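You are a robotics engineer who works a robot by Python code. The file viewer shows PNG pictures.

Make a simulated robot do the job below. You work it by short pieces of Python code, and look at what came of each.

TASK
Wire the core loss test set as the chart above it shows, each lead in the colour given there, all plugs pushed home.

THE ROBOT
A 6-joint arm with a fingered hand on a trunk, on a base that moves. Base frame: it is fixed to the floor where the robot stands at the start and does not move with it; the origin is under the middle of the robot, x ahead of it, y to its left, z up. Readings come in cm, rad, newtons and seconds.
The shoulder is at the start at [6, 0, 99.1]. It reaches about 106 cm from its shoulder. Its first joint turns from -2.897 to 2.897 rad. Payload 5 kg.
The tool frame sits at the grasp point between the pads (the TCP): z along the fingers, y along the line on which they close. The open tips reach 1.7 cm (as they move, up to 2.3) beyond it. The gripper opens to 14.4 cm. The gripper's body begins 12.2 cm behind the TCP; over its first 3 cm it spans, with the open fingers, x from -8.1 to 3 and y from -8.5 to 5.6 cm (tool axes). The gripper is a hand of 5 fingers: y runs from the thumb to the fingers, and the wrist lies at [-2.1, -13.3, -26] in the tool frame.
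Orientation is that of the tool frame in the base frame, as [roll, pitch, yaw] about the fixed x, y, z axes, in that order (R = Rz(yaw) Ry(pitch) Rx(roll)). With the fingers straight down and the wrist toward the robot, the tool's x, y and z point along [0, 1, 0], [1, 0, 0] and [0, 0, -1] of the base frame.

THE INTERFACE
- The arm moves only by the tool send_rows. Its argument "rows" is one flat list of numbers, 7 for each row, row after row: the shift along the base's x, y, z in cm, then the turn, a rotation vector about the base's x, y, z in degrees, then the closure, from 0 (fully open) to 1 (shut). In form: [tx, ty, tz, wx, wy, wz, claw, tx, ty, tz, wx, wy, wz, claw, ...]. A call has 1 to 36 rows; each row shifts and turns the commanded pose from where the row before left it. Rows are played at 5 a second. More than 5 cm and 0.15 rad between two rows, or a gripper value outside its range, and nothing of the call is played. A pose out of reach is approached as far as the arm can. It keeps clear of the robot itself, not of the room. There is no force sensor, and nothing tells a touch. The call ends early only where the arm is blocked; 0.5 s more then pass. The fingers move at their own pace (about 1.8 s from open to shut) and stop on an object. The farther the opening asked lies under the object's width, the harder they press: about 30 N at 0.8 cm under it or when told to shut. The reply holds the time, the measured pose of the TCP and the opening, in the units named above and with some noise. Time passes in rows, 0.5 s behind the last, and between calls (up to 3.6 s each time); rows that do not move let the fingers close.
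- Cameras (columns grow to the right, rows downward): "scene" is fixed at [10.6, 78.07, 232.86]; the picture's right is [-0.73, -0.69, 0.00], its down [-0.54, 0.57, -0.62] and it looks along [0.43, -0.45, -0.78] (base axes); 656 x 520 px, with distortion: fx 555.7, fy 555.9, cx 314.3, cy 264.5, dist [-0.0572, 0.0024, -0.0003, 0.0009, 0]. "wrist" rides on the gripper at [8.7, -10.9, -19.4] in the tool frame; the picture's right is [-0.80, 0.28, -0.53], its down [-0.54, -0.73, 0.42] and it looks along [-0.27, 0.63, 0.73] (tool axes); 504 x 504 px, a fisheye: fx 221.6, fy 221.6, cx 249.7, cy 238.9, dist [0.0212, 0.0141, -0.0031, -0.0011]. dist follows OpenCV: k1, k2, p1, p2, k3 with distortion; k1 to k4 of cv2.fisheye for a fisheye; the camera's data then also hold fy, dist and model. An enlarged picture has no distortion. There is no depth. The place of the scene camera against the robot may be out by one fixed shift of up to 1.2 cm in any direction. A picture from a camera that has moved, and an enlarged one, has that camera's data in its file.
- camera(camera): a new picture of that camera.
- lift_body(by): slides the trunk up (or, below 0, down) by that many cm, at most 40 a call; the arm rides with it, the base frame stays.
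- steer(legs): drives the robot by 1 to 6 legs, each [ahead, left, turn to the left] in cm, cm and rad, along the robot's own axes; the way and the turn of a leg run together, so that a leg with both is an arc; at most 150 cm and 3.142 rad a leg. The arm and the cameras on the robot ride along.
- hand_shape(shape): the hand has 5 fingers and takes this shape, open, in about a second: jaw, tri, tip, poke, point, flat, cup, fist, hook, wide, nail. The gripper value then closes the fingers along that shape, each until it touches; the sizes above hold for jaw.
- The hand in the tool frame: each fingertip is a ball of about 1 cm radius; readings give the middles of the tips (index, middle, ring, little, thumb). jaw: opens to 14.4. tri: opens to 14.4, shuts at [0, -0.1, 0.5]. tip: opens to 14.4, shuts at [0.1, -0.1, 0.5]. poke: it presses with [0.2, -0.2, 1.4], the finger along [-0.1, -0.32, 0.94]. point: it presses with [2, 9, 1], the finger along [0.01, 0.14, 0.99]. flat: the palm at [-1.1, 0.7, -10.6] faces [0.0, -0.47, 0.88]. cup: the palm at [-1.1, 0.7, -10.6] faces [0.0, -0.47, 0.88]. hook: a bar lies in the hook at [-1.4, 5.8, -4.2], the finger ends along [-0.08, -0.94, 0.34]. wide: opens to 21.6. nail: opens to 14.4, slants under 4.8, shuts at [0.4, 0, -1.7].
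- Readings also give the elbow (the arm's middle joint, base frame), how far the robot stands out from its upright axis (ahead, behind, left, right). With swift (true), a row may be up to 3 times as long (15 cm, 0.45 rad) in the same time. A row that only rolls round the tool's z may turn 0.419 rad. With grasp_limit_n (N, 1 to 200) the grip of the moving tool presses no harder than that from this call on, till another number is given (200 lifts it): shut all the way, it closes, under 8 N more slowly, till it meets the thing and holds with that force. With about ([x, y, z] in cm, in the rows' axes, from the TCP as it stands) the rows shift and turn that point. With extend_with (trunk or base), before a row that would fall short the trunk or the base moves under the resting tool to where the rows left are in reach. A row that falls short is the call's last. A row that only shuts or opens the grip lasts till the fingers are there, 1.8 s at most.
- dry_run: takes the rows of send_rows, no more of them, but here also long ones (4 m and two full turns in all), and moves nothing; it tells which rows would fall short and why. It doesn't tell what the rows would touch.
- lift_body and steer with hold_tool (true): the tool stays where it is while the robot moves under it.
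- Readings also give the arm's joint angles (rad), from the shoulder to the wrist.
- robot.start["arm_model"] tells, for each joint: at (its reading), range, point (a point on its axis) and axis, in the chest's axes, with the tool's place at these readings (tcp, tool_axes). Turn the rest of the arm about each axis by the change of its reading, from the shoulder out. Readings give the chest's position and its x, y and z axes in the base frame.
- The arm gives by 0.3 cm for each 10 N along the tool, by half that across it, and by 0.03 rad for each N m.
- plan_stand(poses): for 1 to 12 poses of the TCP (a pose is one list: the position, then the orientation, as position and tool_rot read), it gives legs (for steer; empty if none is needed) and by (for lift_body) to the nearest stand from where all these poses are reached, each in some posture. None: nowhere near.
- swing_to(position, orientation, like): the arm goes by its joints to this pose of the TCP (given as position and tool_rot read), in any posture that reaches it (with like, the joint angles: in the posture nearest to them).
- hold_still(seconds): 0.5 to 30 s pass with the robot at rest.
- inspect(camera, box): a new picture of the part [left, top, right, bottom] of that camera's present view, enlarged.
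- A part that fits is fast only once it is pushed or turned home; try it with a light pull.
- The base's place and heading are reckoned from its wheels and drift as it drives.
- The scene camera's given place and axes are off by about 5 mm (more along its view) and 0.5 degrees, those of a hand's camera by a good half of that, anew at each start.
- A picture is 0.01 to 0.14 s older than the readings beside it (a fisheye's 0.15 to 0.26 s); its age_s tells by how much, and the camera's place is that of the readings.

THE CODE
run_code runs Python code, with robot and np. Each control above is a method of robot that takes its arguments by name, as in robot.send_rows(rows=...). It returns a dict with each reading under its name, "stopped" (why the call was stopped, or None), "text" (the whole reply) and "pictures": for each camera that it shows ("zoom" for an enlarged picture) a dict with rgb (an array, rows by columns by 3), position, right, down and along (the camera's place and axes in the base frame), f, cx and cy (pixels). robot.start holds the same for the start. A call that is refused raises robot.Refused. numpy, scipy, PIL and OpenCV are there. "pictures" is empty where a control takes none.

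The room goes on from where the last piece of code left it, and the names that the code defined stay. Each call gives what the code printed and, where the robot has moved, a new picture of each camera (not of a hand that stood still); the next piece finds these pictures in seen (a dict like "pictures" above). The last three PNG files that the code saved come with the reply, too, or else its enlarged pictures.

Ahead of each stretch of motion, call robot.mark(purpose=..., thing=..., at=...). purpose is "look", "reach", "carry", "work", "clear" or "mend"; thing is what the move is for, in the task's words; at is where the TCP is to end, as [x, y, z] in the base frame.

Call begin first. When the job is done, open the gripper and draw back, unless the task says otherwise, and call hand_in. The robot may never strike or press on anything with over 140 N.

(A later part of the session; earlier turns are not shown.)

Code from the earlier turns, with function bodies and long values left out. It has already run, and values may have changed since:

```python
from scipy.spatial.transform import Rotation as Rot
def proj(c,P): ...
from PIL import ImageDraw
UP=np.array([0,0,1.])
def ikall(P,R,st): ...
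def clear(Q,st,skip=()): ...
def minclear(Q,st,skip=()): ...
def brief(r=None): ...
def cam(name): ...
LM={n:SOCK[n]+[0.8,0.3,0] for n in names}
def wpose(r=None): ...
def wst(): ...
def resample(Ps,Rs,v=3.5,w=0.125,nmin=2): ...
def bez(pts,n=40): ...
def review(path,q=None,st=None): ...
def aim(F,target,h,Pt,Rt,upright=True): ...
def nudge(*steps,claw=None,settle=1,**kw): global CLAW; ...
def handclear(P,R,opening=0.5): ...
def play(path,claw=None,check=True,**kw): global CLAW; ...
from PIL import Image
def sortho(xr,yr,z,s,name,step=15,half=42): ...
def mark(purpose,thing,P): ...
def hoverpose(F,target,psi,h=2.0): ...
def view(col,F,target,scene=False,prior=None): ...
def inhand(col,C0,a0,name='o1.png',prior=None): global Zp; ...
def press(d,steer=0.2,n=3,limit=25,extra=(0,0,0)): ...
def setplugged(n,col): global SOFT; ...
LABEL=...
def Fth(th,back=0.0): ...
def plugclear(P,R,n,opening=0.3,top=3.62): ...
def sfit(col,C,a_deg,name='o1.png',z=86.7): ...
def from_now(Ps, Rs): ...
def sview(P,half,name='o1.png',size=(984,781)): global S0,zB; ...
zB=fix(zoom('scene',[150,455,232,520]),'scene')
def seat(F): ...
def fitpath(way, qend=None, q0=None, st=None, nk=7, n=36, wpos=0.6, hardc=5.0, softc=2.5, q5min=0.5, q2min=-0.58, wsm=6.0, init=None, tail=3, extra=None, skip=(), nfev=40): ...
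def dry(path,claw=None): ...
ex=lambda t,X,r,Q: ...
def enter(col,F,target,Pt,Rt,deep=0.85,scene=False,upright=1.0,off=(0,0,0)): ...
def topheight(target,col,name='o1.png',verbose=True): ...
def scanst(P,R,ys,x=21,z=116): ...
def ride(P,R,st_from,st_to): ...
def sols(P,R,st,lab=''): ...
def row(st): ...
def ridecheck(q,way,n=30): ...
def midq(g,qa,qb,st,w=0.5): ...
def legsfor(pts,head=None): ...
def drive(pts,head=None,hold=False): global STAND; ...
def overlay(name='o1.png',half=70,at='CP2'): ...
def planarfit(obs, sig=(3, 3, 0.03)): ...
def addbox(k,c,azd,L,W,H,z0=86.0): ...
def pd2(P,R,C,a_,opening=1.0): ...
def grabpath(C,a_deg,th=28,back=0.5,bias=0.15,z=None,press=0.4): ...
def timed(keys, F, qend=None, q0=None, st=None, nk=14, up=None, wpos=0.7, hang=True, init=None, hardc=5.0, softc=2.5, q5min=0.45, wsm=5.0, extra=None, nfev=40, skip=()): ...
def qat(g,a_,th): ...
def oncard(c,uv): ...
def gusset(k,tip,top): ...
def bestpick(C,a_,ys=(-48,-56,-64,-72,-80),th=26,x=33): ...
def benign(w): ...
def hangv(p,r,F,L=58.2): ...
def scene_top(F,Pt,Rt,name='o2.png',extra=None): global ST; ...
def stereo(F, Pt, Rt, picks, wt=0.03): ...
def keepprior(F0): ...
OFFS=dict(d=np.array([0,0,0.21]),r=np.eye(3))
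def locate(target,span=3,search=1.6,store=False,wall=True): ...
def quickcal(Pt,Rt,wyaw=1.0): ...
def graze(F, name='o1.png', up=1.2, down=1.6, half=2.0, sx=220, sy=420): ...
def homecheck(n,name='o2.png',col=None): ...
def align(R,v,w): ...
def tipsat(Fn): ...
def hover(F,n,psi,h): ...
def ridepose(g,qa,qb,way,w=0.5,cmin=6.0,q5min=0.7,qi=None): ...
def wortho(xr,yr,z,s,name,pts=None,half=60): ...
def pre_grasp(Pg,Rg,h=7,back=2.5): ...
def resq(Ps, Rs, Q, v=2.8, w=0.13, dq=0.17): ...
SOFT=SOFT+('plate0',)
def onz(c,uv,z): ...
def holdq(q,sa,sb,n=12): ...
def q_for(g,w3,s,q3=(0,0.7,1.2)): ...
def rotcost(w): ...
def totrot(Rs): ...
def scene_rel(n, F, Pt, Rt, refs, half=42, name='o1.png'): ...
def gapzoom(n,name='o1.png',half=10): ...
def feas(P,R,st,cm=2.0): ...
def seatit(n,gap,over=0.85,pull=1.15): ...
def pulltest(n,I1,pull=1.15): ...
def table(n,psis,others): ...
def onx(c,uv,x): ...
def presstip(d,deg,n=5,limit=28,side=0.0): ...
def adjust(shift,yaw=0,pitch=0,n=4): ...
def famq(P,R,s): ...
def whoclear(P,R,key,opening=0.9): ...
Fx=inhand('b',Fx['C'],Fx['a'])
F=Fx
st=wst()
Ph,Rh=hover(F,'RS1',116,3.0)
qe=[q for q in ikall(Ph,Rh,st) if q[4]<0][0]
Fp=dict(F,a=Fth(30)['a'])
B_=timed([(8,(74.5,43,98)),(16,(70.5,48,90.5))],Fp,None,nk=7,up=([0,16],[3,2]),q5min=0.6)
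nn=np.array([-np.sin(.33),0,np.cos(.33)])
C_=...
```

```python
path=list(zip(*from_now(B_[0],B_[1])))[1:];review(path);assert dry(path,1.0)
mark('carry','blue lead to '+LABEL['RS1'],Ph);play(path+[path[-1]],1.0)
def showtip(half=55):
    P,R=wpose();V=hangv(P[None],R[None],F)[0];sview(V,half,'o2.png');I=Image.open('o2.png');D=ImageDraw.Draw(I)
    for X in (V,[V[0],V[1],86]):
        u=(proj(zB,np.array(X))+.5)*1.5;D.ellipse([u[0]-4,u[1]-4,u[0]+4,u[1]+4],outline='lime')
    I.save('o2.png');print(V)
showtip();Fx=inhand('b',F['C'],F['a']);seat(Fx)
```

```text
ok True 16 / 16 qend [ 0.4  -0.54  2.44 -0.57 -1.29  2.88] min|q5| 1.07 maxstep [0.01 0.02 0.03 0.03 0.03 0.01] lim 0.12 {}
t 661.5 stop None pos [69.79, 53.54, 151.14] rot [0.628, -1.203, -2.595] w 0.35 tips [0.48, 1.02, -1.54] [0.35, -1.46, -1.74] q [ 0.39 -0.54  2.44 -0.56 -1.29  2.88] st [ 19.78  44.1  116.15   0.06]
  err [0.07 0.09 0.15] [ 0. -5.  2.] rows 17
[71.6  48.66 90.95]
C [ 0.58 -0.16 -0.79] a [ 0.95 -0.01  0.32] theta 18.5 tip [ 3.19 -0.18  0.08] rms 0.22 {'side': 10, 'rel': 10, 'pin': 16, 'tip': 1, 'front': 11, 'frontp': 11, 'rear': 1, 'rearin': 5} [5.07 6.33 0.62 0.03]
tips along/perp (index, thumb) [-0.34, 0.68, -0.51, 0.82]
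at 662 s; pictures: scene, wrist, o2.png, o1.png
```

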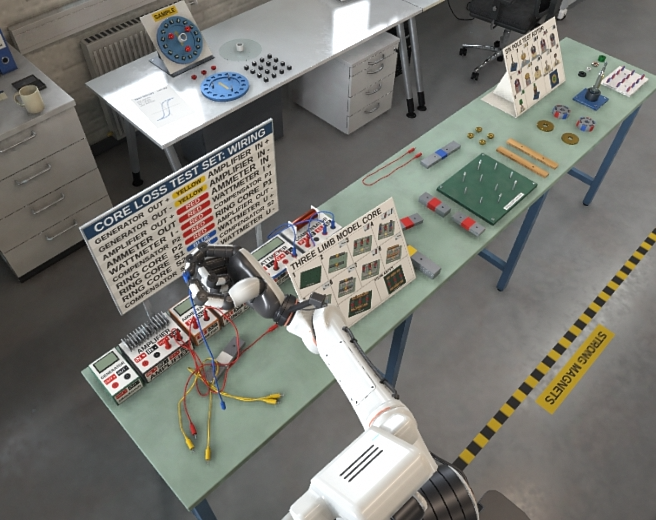

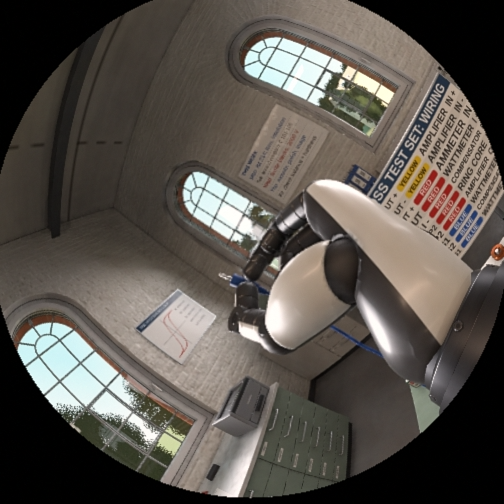

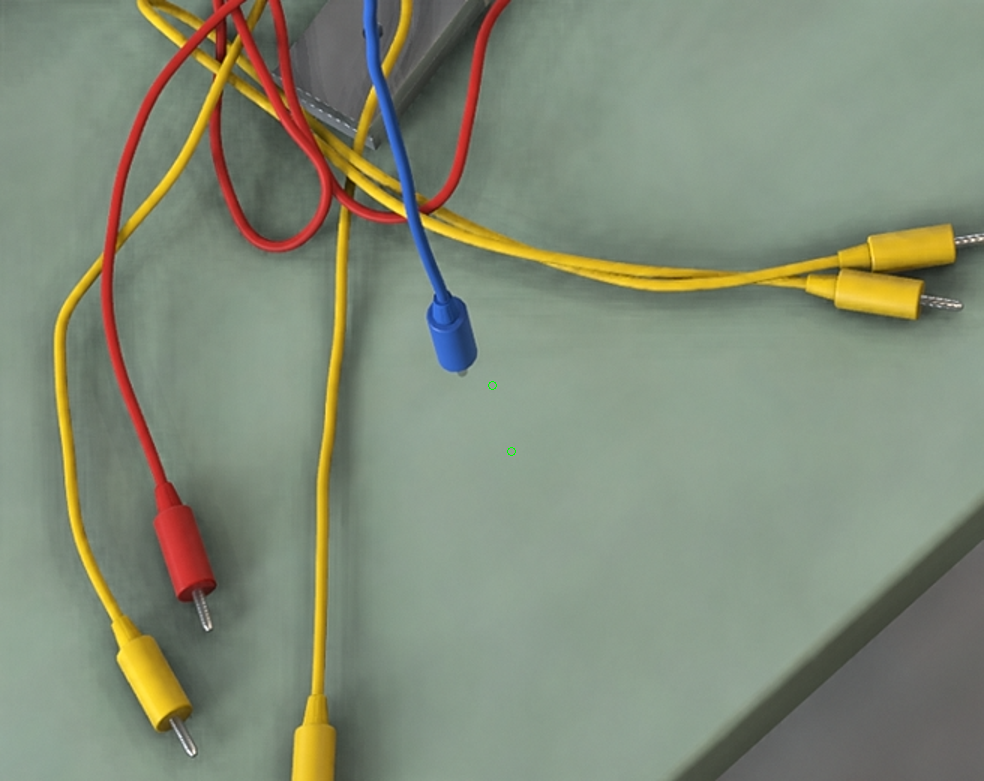

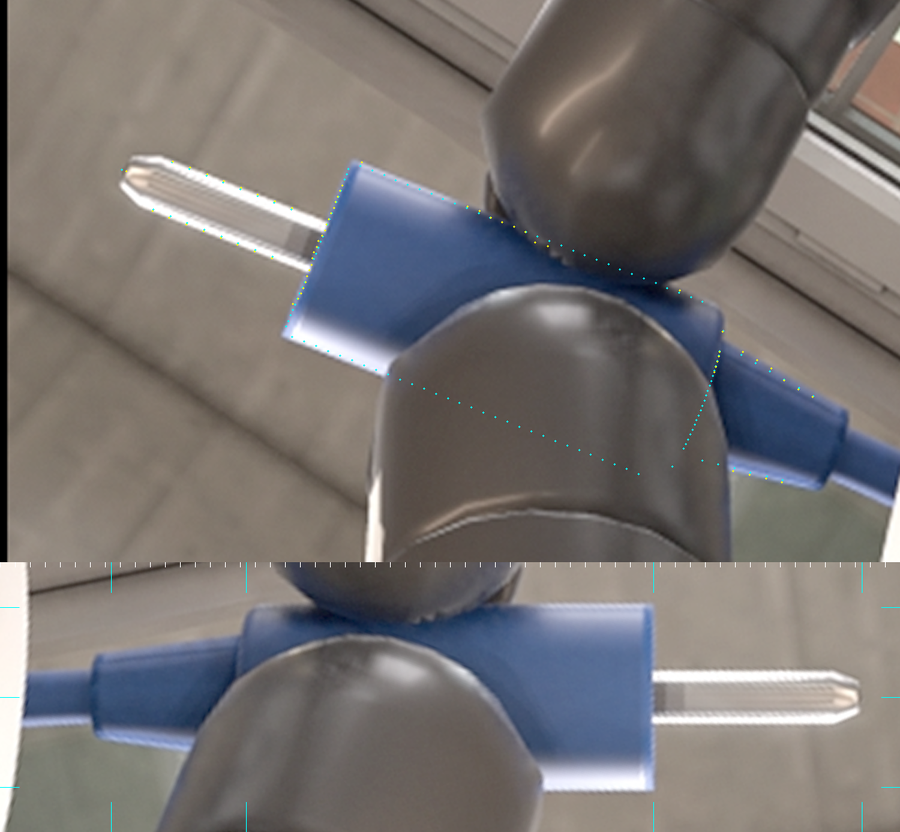

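```python
F=Fx;Ph,Rh=hover(F,'RS1',116,3.0);qe=[q for q in ikall(Ph,Rh,st) if q[4]<0][0]
C_=timed([(5,(68.7,49.5,86.7)),(11,(72.5,45.5,80)),(20,(83,35,67)),(28,(91.5,25.5,57)),(35,None)],F,qe,nk=12,q5min=0.55,wpos=0.6,softc=3.5,init=[(i,C_[2][i]) for i in (8,16,24)],extra=lambda t,X,p,r,Q:np.r_[(6*np.diff(r,axis=0)).ravel(),4*np.maximum(0,0.0-(r@nn)[:,2])*np.clip((31-t)/8,0,1),10*np.maximum(0,Q[:,0]-0.5)*np.clip(-0.25-Q[:,1],0,0.2)*5])
path=list(zip(*from_now(C_[0],C_[1])))[1:];review(path);assert dry(path,1.0)
play(path+[path[-1]],1.0)
F,Pt,Rt=view('b',F,'RS1',True);seat(F)
```

```text
cost 32.5 err 0.8 step 2.8 turn 0.129
0 g [ 71.  48. 151.] V [71. 49. 91.] pin [-0.2  0.1  1. ] [ 0.39 -0.54  2.44 -0.56 -1.3   2.88]
4 g [ 68.  50. 148.] V [70. 50. 88.] pin [-0.4  0.3  0.9] [ 0.46 -0.43  2.44 -0.5  -1.66  2.74]
8 g [ 68.  49. 142.] V [70. 48. 84.] pin [-0.6  0.5  0.6] [ 0.51 -0.23  2.43 -0.34 -2.09  2.4 ]
12 g [ 71.  47. 136.] V [74. 44. 79.] pin [-0.6  0.8  0.2] [ 0.53 -0.03  2.42 -0.19 -2.29  1.87]
16 g [ 77.  43. 128.] V [78. 40. 73.] pin [-0.3  1.  -0.1] [ 0.51  0.15  2.42 -0.12 -2.28  1.25]
20 g [ 83.  39. 121.] V [83. 35. 67.] pin [ 0.1  0.9 -0.4] [ 0.44  0.28  2.42 -0.05 -2.07  0.6 ]
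24 g [ 89.  35. 114.] V [88. 31. 62.] pin [ 0.4  0.6 -0.7] [ 0.31  0.37  2.36  0.1  -1.72 -0.04]
28 g [ 95.  29. 107.] V [92. 25. 57.] pin [ 0.3  0.3 -0.9] [ 0.2   0.49  2.2   0.31 -1.35 -0.63]
32 g [ 97.  23. 100.] V [94. 20. 52.] pin [ 0.1  0.1 -1. ] [ 0.17  0.62  2.    0.52 -1.04 -1.12]
35 g [98. 20. 98.] V [94. 18. 51.] pin [ 0.  0. -1.] [ 0.17  0.68  1.92  0.6  -0.93 -1.31]
ok True 35 / 35 qend [ 0.17  0.68  1.92  0.6  -0.93 -1.31] min|q5| 0.93 maxstep [0.03 0.05 0.05 0.06 0.12 0.16] lim 0.13 {'boxes': 5.1, 'bench': 7.7, 'bar': 7.3, 'toroid': 4.7, 'pMI': 6.2, 'pRS2': 2.5, 'pMO': 3.0}
t 670.3 stop None pos [98.6, 24.53, 98.05] rot [3.12, 1.245, 2.071] w 0.23 tips [0.49, 1.07, -1.51] [0.35, -1.46, -1.74] q [ 0.18  0.67  1.93  0.6  -0.93 -1.3 ] st [ 19.95  43.95 116.11   0.06]
  err [-0.09  0.1   0.04] [3. 2. 2.] rows 36
C [ 0.57 -0.17 -0.71] a [ 0.95 -0.06  0.3 ] theta 17.8 tip [ 3.18 -0.33  0.13] rms 0.33 {'side': 26, 'rel': 7, 'pin': 11, 'tip': 0, 'front': 18, 'frontp': 11, 'rear': 1, 'rearin': 5} [7.38 1.58 1.75 0.11]
pnp ['RP2', 'RS1', 'RP1', 'I+', 'U+'] e 0.34 shift [ 0.16 -0.05  0.1 ]
tip-socket [-0.09 -0.12  2.96] tilt 3.0
  along view 0.00 across -0.15 axis [-0.05 -0.01 -1.  ]
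tips along/perp (index, thumb) [-0.39, 0.74, -0.45, 0.92]
at 670 s; pictures: scene, wrist, o1.png, o2.png
```

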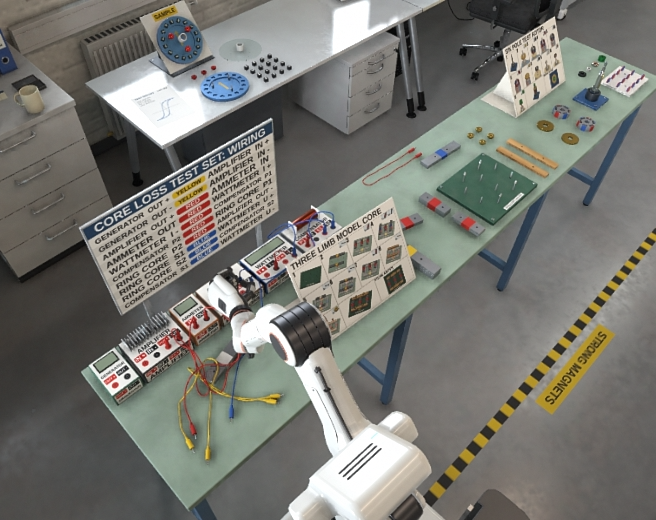

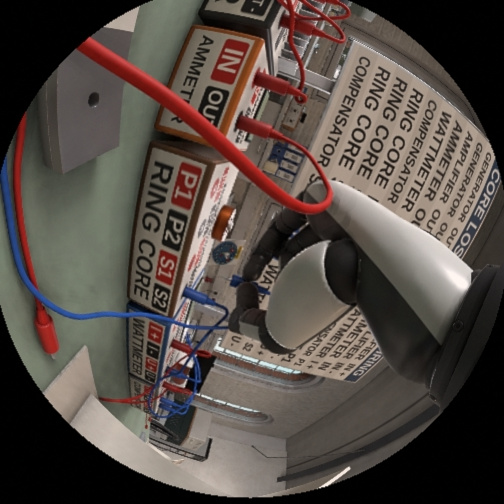

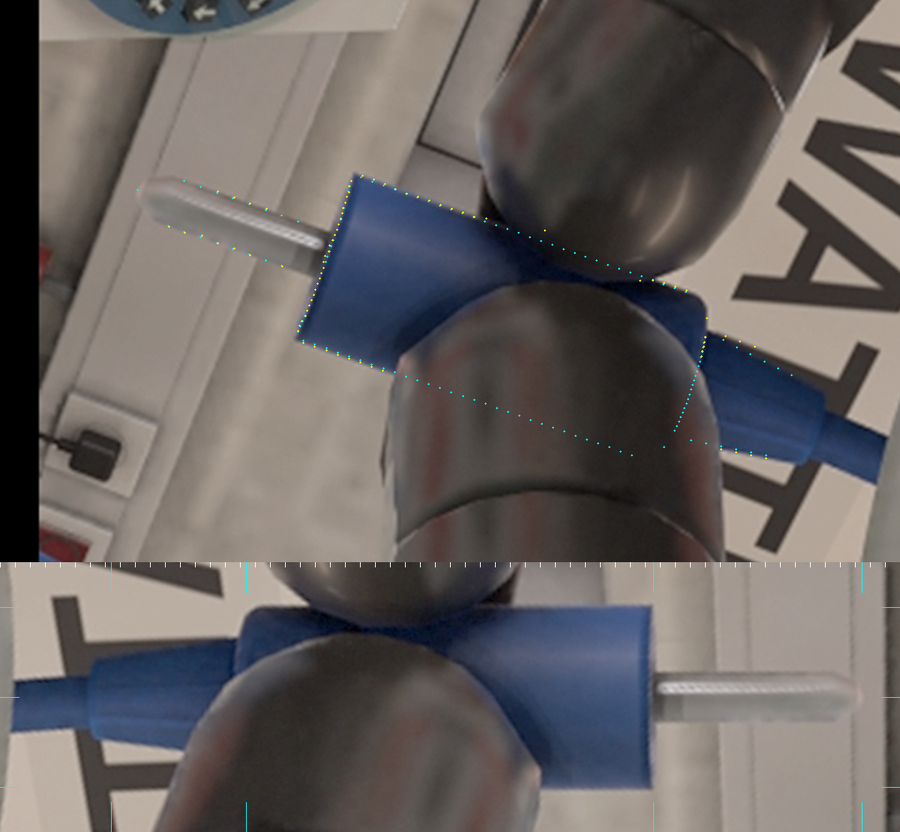

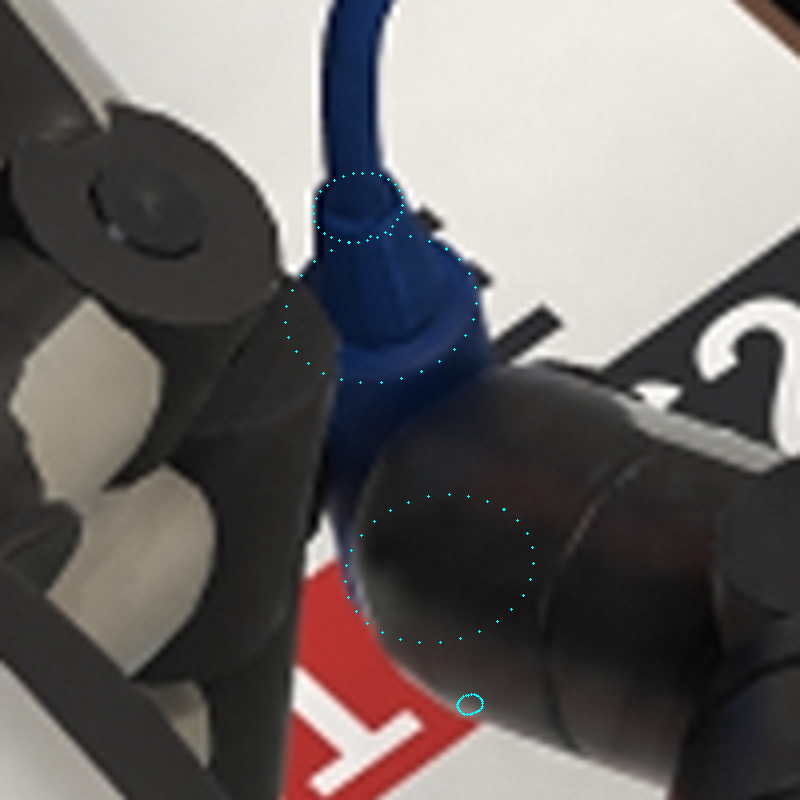

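```python
quickcal(Pt,Rt)
def near(n,col,refs,h=0.45,half=50):
    global F,Pt,Rt
    Pt,Rt=wpose();Pt=Pt+OFFS['d'];Rt=OFFS['r']@Rt
    Pn,Rn=aim(F,n,h,Pt,Rt);P,R=wpose();Ps=bez([P,Pn+[0,0,1.4],Pn],10);path=resample(Ps,[Rot.from_rotvec(t*Rot.from_matrix(Rn@R.T).as_rotvec()).as_matrix()@R for t in np.linspace(0,1,10)],v=0.9,w=0.03)
    play(path+[path[-1]]*2,1.0)
    F=inhand(col,F['C'],F['a'],None) or F;Pt,Rt=wpose();Pt=Pt+OFFS['d'];aim(F,n,0,Pt,Rt)
    scene_rel(n,F,Pt,Rt,refs,half=half);graze(F,'o2.png',up=0.5,down=1.0,sy=500)
near('RS1','b',['I+'])
```

```text
stand 13 [-0.   -5.34 -0.1   0.    0.   -0.07] [ 21.33  43.42 116.02  -0.01]
tip-socket [-0.09 -0.12  2.96] tilt 3.0
t 671.6 stop None pos [98.54, 24.47, 95.63] rot [2.948, 1.259, 1.909] w 0.23 tips [0.49, 1.07, -1.51] [0.35, -1.46, -1.74] q [ 0.18  0.74  1.93  0.59 -1.07 -1.19] st [ 19.95  43.94 116.11   0.06]
  err [ 0.01 -0.15  0.07] [-3. -4.  1.] rows 6
C [ 0.56 -0.17 -0.69] a [ 0.95 -0.06  0.3 ] theta 17.6 tip [ 3.18 -0.33  0.13] rms 0.15 {'side': 26, 'rel': 10, 'pin': 9, 'tip': 1, 'front': 18, 'frontp': 11, 'rear': 1, 'rearin': 5} [5.8  1.45 2.06 0.1 ]
tip-socket [ 0.02 -0.16  0.51] tilt 0.0
I+ [-0.32  0.35] 69 0.04
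px/cm 149 right [-0.72 -0.69  0.  ]
picture right = world [-0.6 -0.8  0. ]
at 672 s; pictures: scene, wrist, o1.png, o2.png
```

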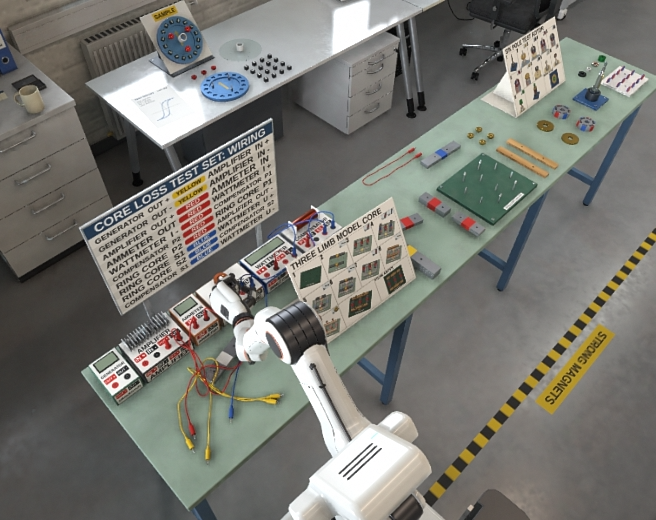

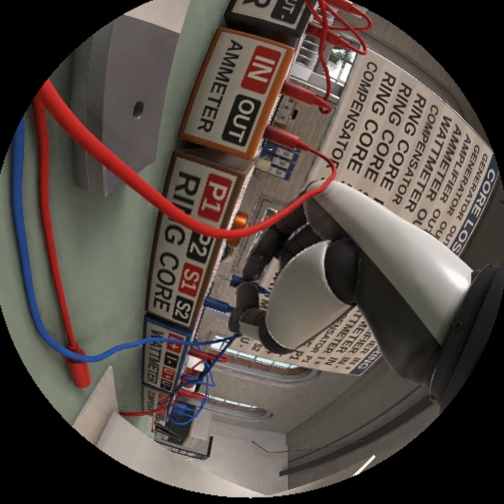

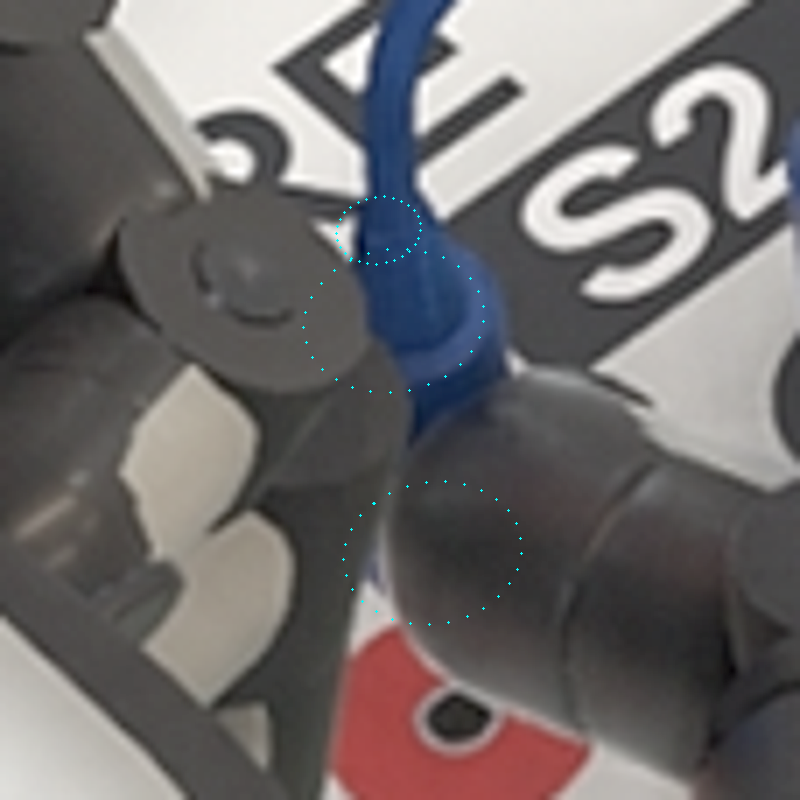

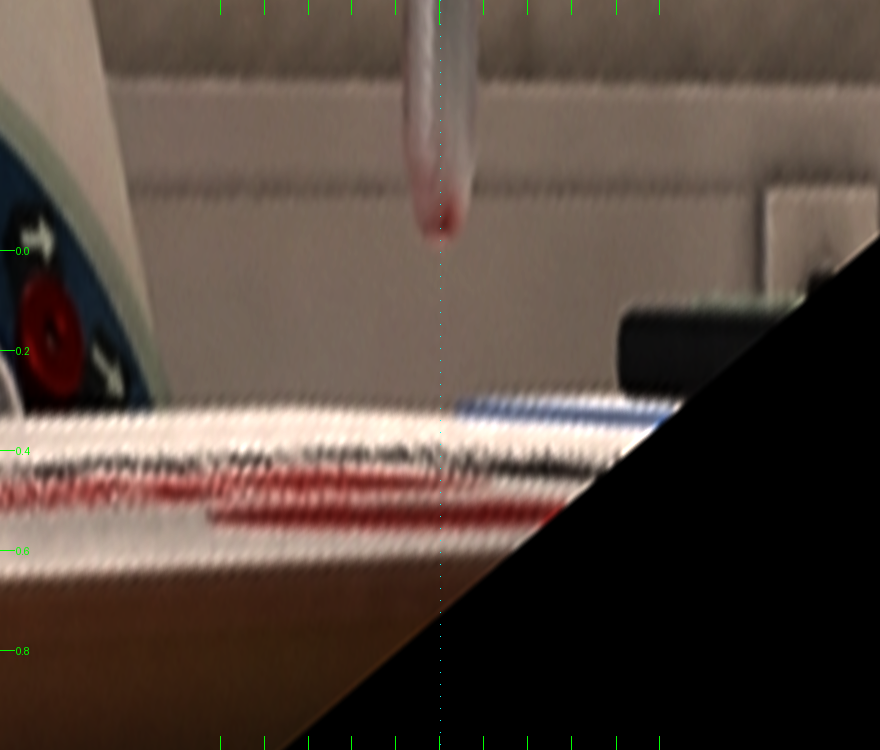

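```python
P,R=wpose();mark('work','blue plug into '+LABEL['RS1'],P-[0,0,2.0])
nudge([0.07,0.1,-0.25],[0,0,-0.25],[0,0,-0.25],[0,0,-0.3],[0,0,-0.3],claw=1.0)
graze(F,'o1.png',up=2.2,down=0.3,sy=300);Pt,Rt=wpose();scene_rel('RS1',F,Pt,Rt,['I+'],half=50,name='o2.png')
```

```text
t 673.7 stop None pos [98.6, 24.62, 94.34] rot [2.948, 1.259, 1.909] w 0.23 tips [0.52, 1.11, -1.62] [0.3, -1.39, -1.84] q [ 0.18  0.78  1.92  0.6  -1.09 -1.17] st [ 19.93  43.95 116.11   0.06]
picture right = world [-0.6 -0.8  0. ]
I+ [0.03 0.19] 72 0.04
px/cm 149 right [-0.72 -0.69  0.  ]
at 674 s; pictures: scene, wrist, o1.png, o2.png
```

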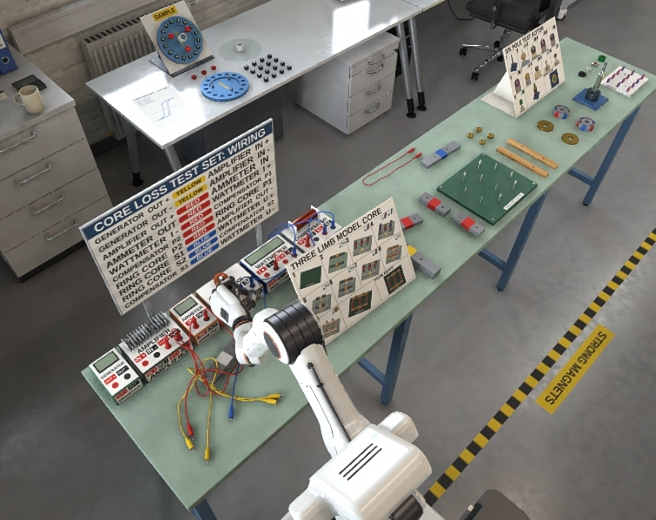

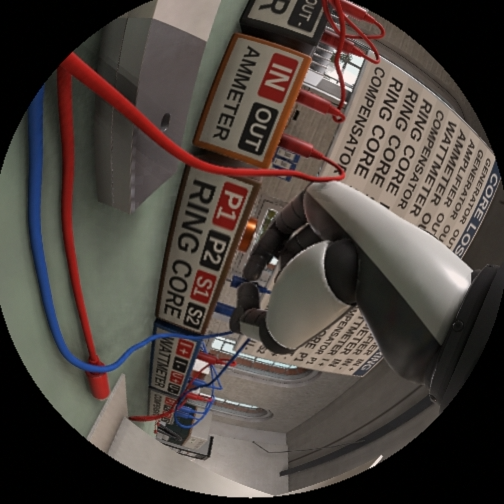

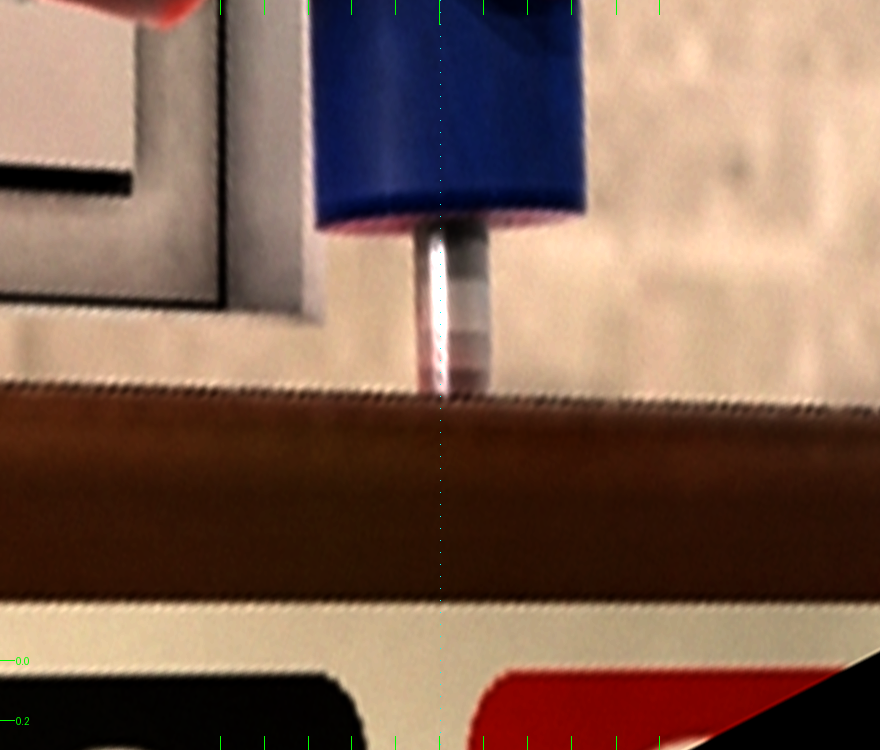

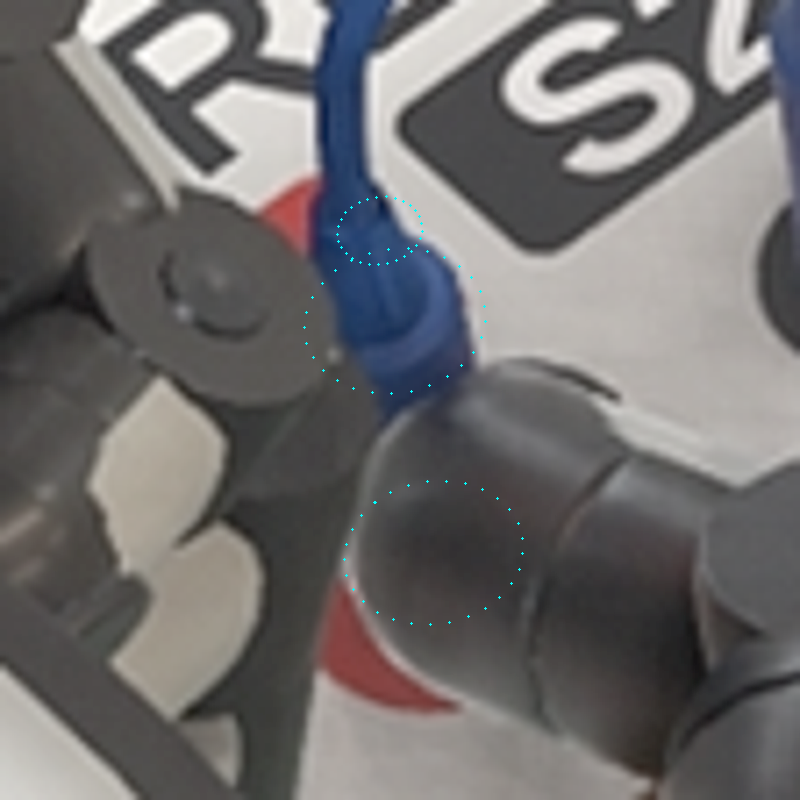

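```python
I0=homecheck('RS1','o1.png')
sview(LM['RS1']+[0,0,3],60,'o2.png')
brief()
print(F['C'],F['a'])
```

```text
t 673.7 stop None pos [98.6, 24.62, 94.34] rot [2.948, 1.259, 1.909] w 0.23 tips [0.52, 1.11, -1.62] [0.3, -1.39, -1.84] q [ 0.18  0.78  1.92  0.6  -1.09 -1.17] st [ 19.93  43.95 116.11   0.06]
[ 0.56 -0.17 -0.69] [ 0.95 -0.06  0.3 ]
at 674 s; pictures: o1.png, o2.png
```

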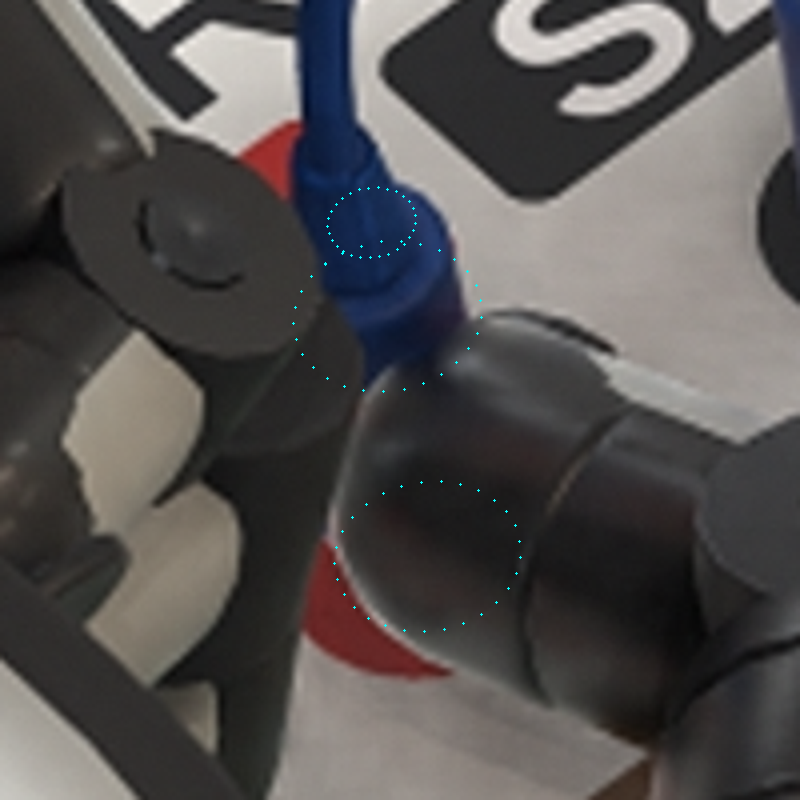

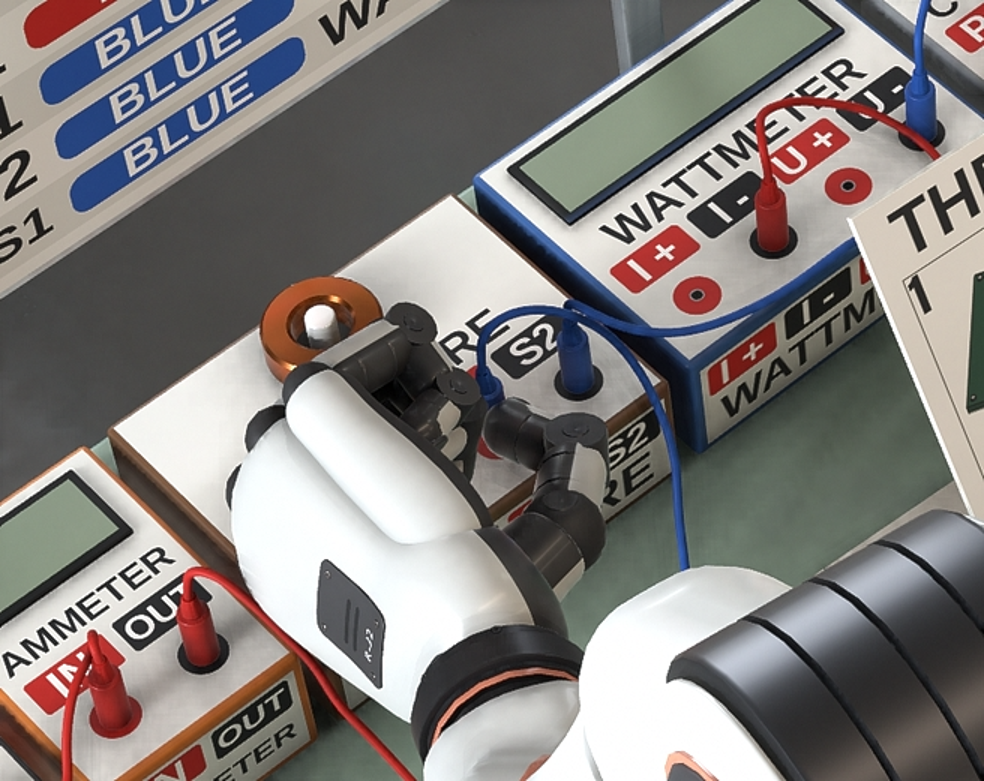

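```python
mark('work','blue plug in '+LABEL['RS1'],wpose()[0]-UP*0.7)
press(0.68+0.85,steer=0.05,n=5,limit=28,extra=(-0.05,-0.08,0))
I1=homecheck('RS1','o2.png');gapzoom('RS1','o1.png')
```

```text
t 675.2 stop None pos [98.55, 24.66, 93.43] rot [2.92, 1.26, 1.884] w 0.09 tips [0.52, 1.11, -1.62] [0.1, -1.37, -1.86] q [ 0.18  0.81  1.9   0.6  -1.12 -1.15] st [ 19.71  44.11 116.14   0.06]
camera over panel -1.84
at 675 s; pictures: scene, wrist, o2.png, o1.png
```

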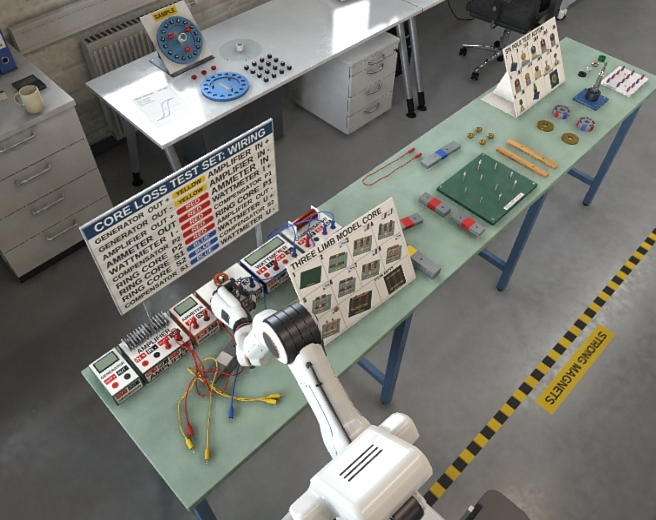

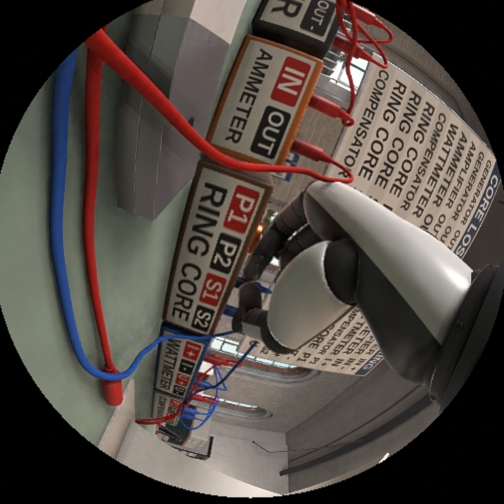

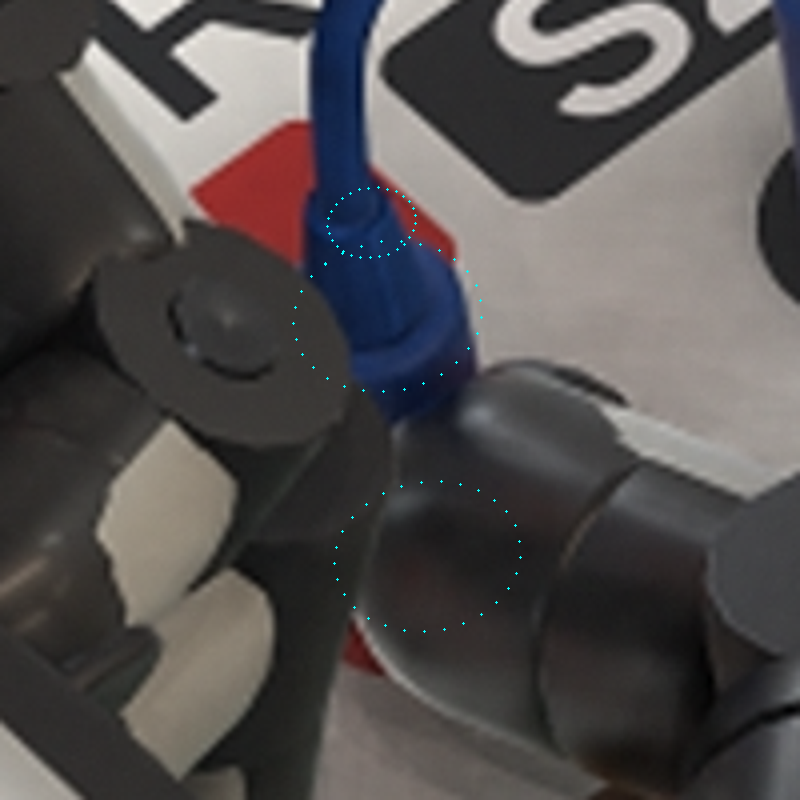

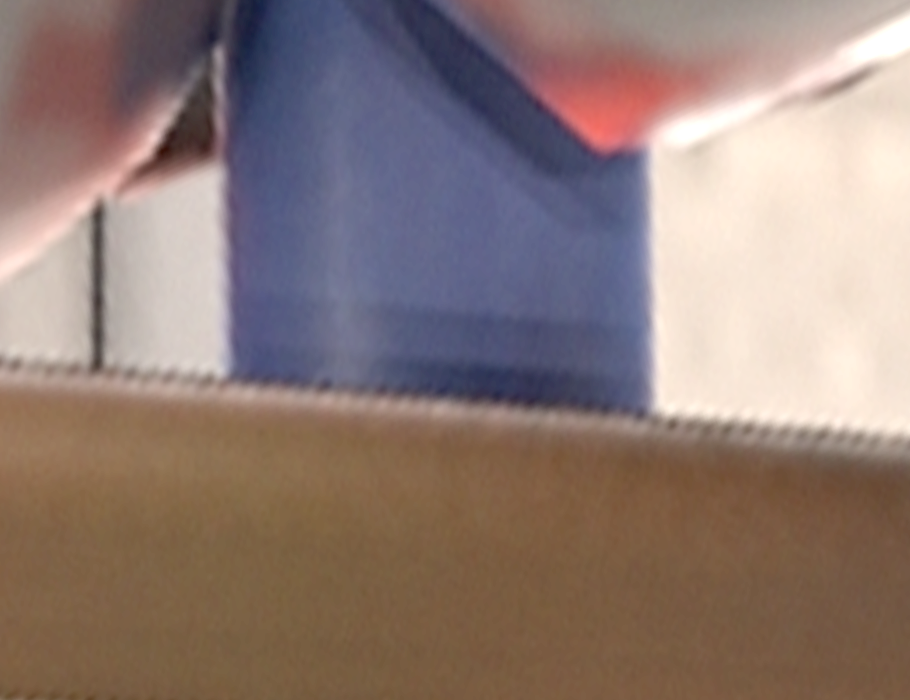

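```python
pulltest('RS1',I1)
homecheck('RS2','o1.png')
```

```text
t 676.3 stop None pos [98.6, 24.52, 93.63] rot [2.943, 1.256, 1.904] w 0.02 tips [0.48, 0.99, -1.47] [0.34, -1.55, -1.67] q [ 0.18  0.79  1.91  0.6  -1.1  -1.16] st [ 19.89  44.17 116.01   0.06]
camera over panel -1.46
at 676 s; pictures: scene, wrist, o3.png, o2.png, o1.png
```

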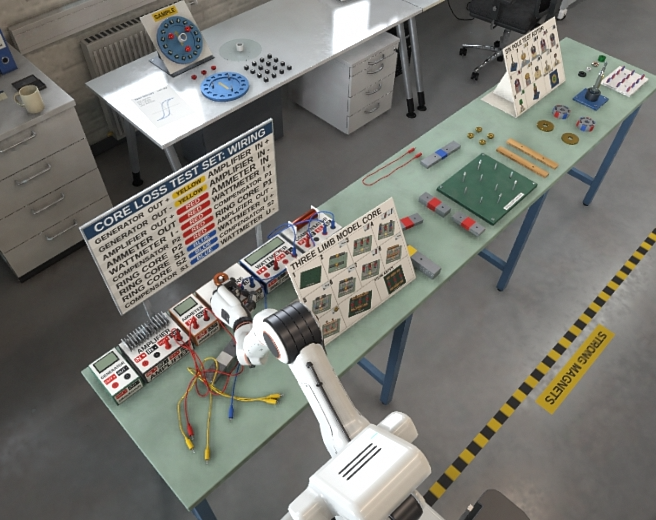

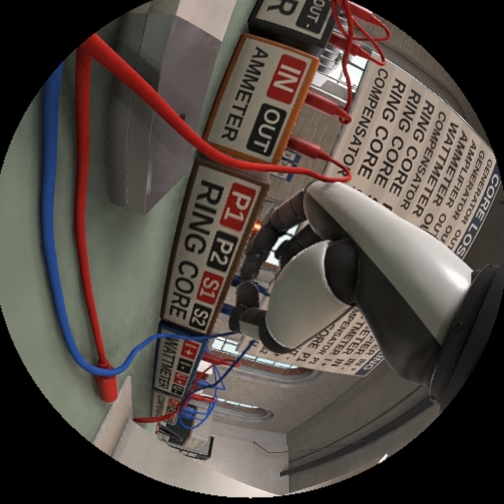

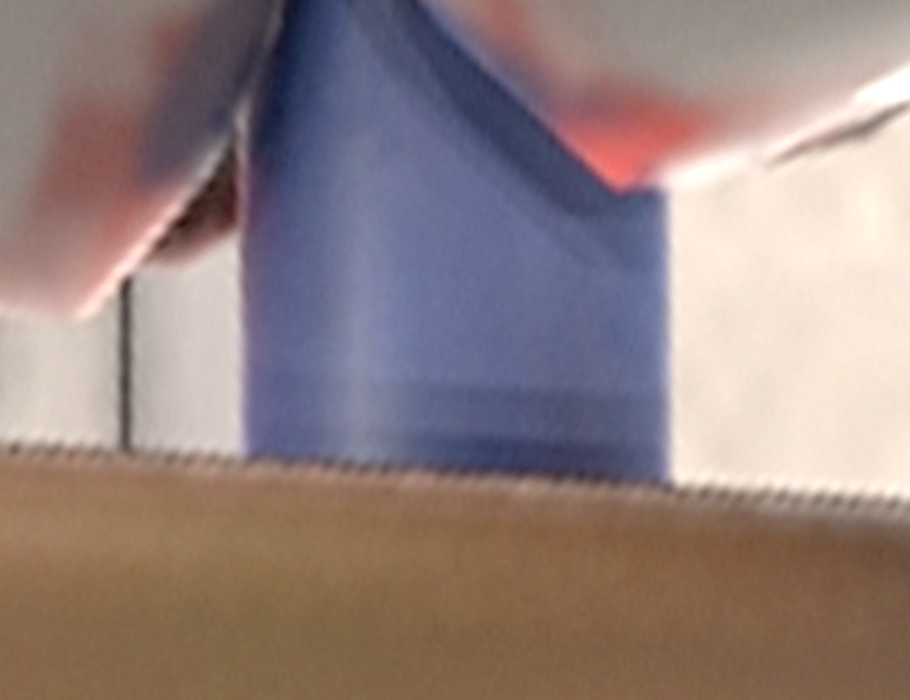

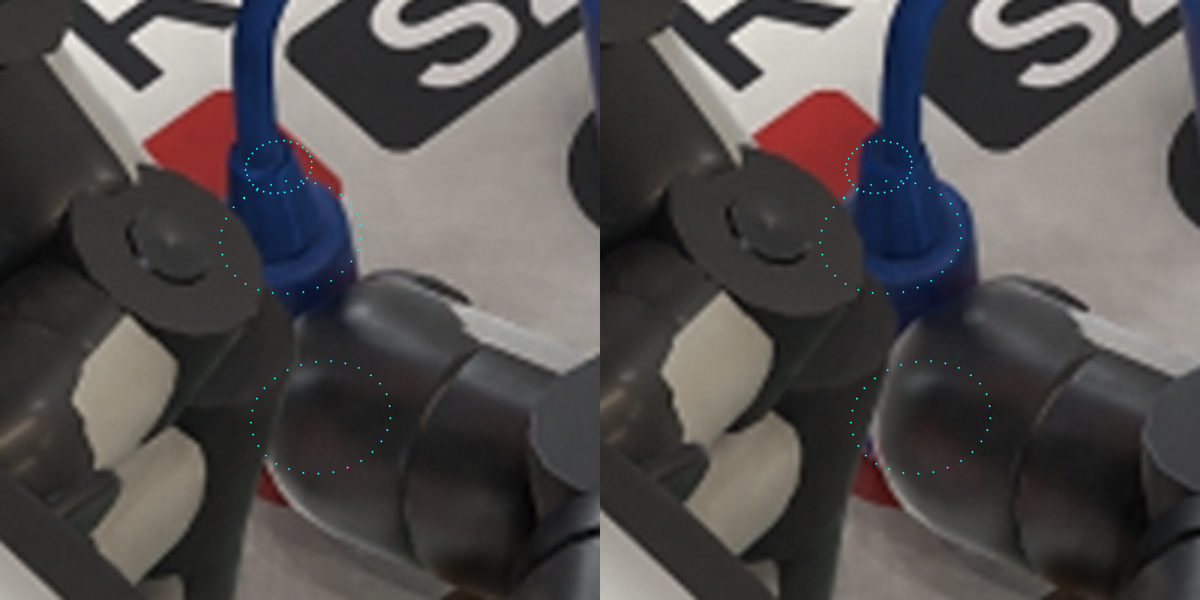

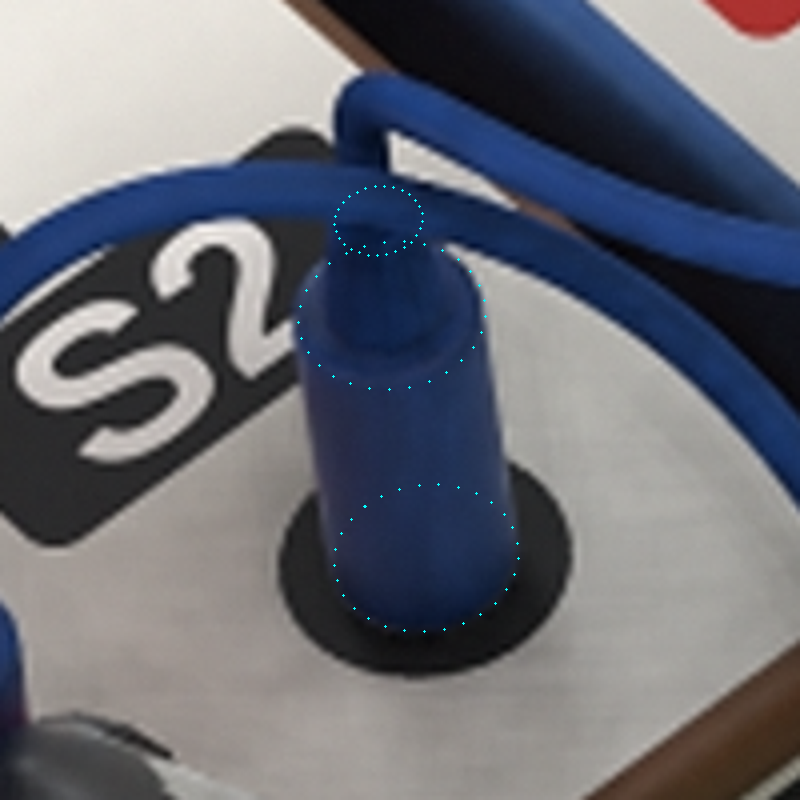

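```python
setplugged('RS1','b')
sortho((58,100),(10,74),86.3,16,'o1.png')
```

```text
at 676 s; pictures: o1.png
```

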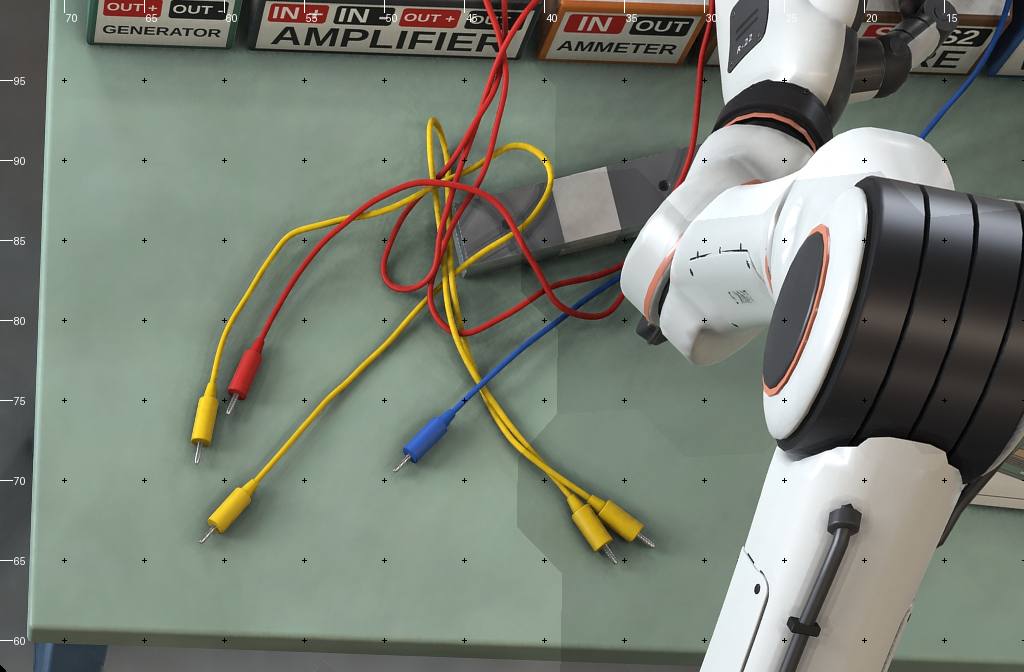

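```python
Fb=sfit('b',(72.3,47.6),138,'o1.png',z=86.6)
sview(np.array([80,40,86.5]),35,'o2.png')
Wf=cam('wrist');Image.fromarray(Wf['rgb']).resize((1008,1008),Image.BICUBIC).save('o3.png')
```

```text
b [72.37 47.5  86.6 ] az 135.2 [65] [0.49]
at 676 s; pictures: o1.png, o2.png, o3.png
```

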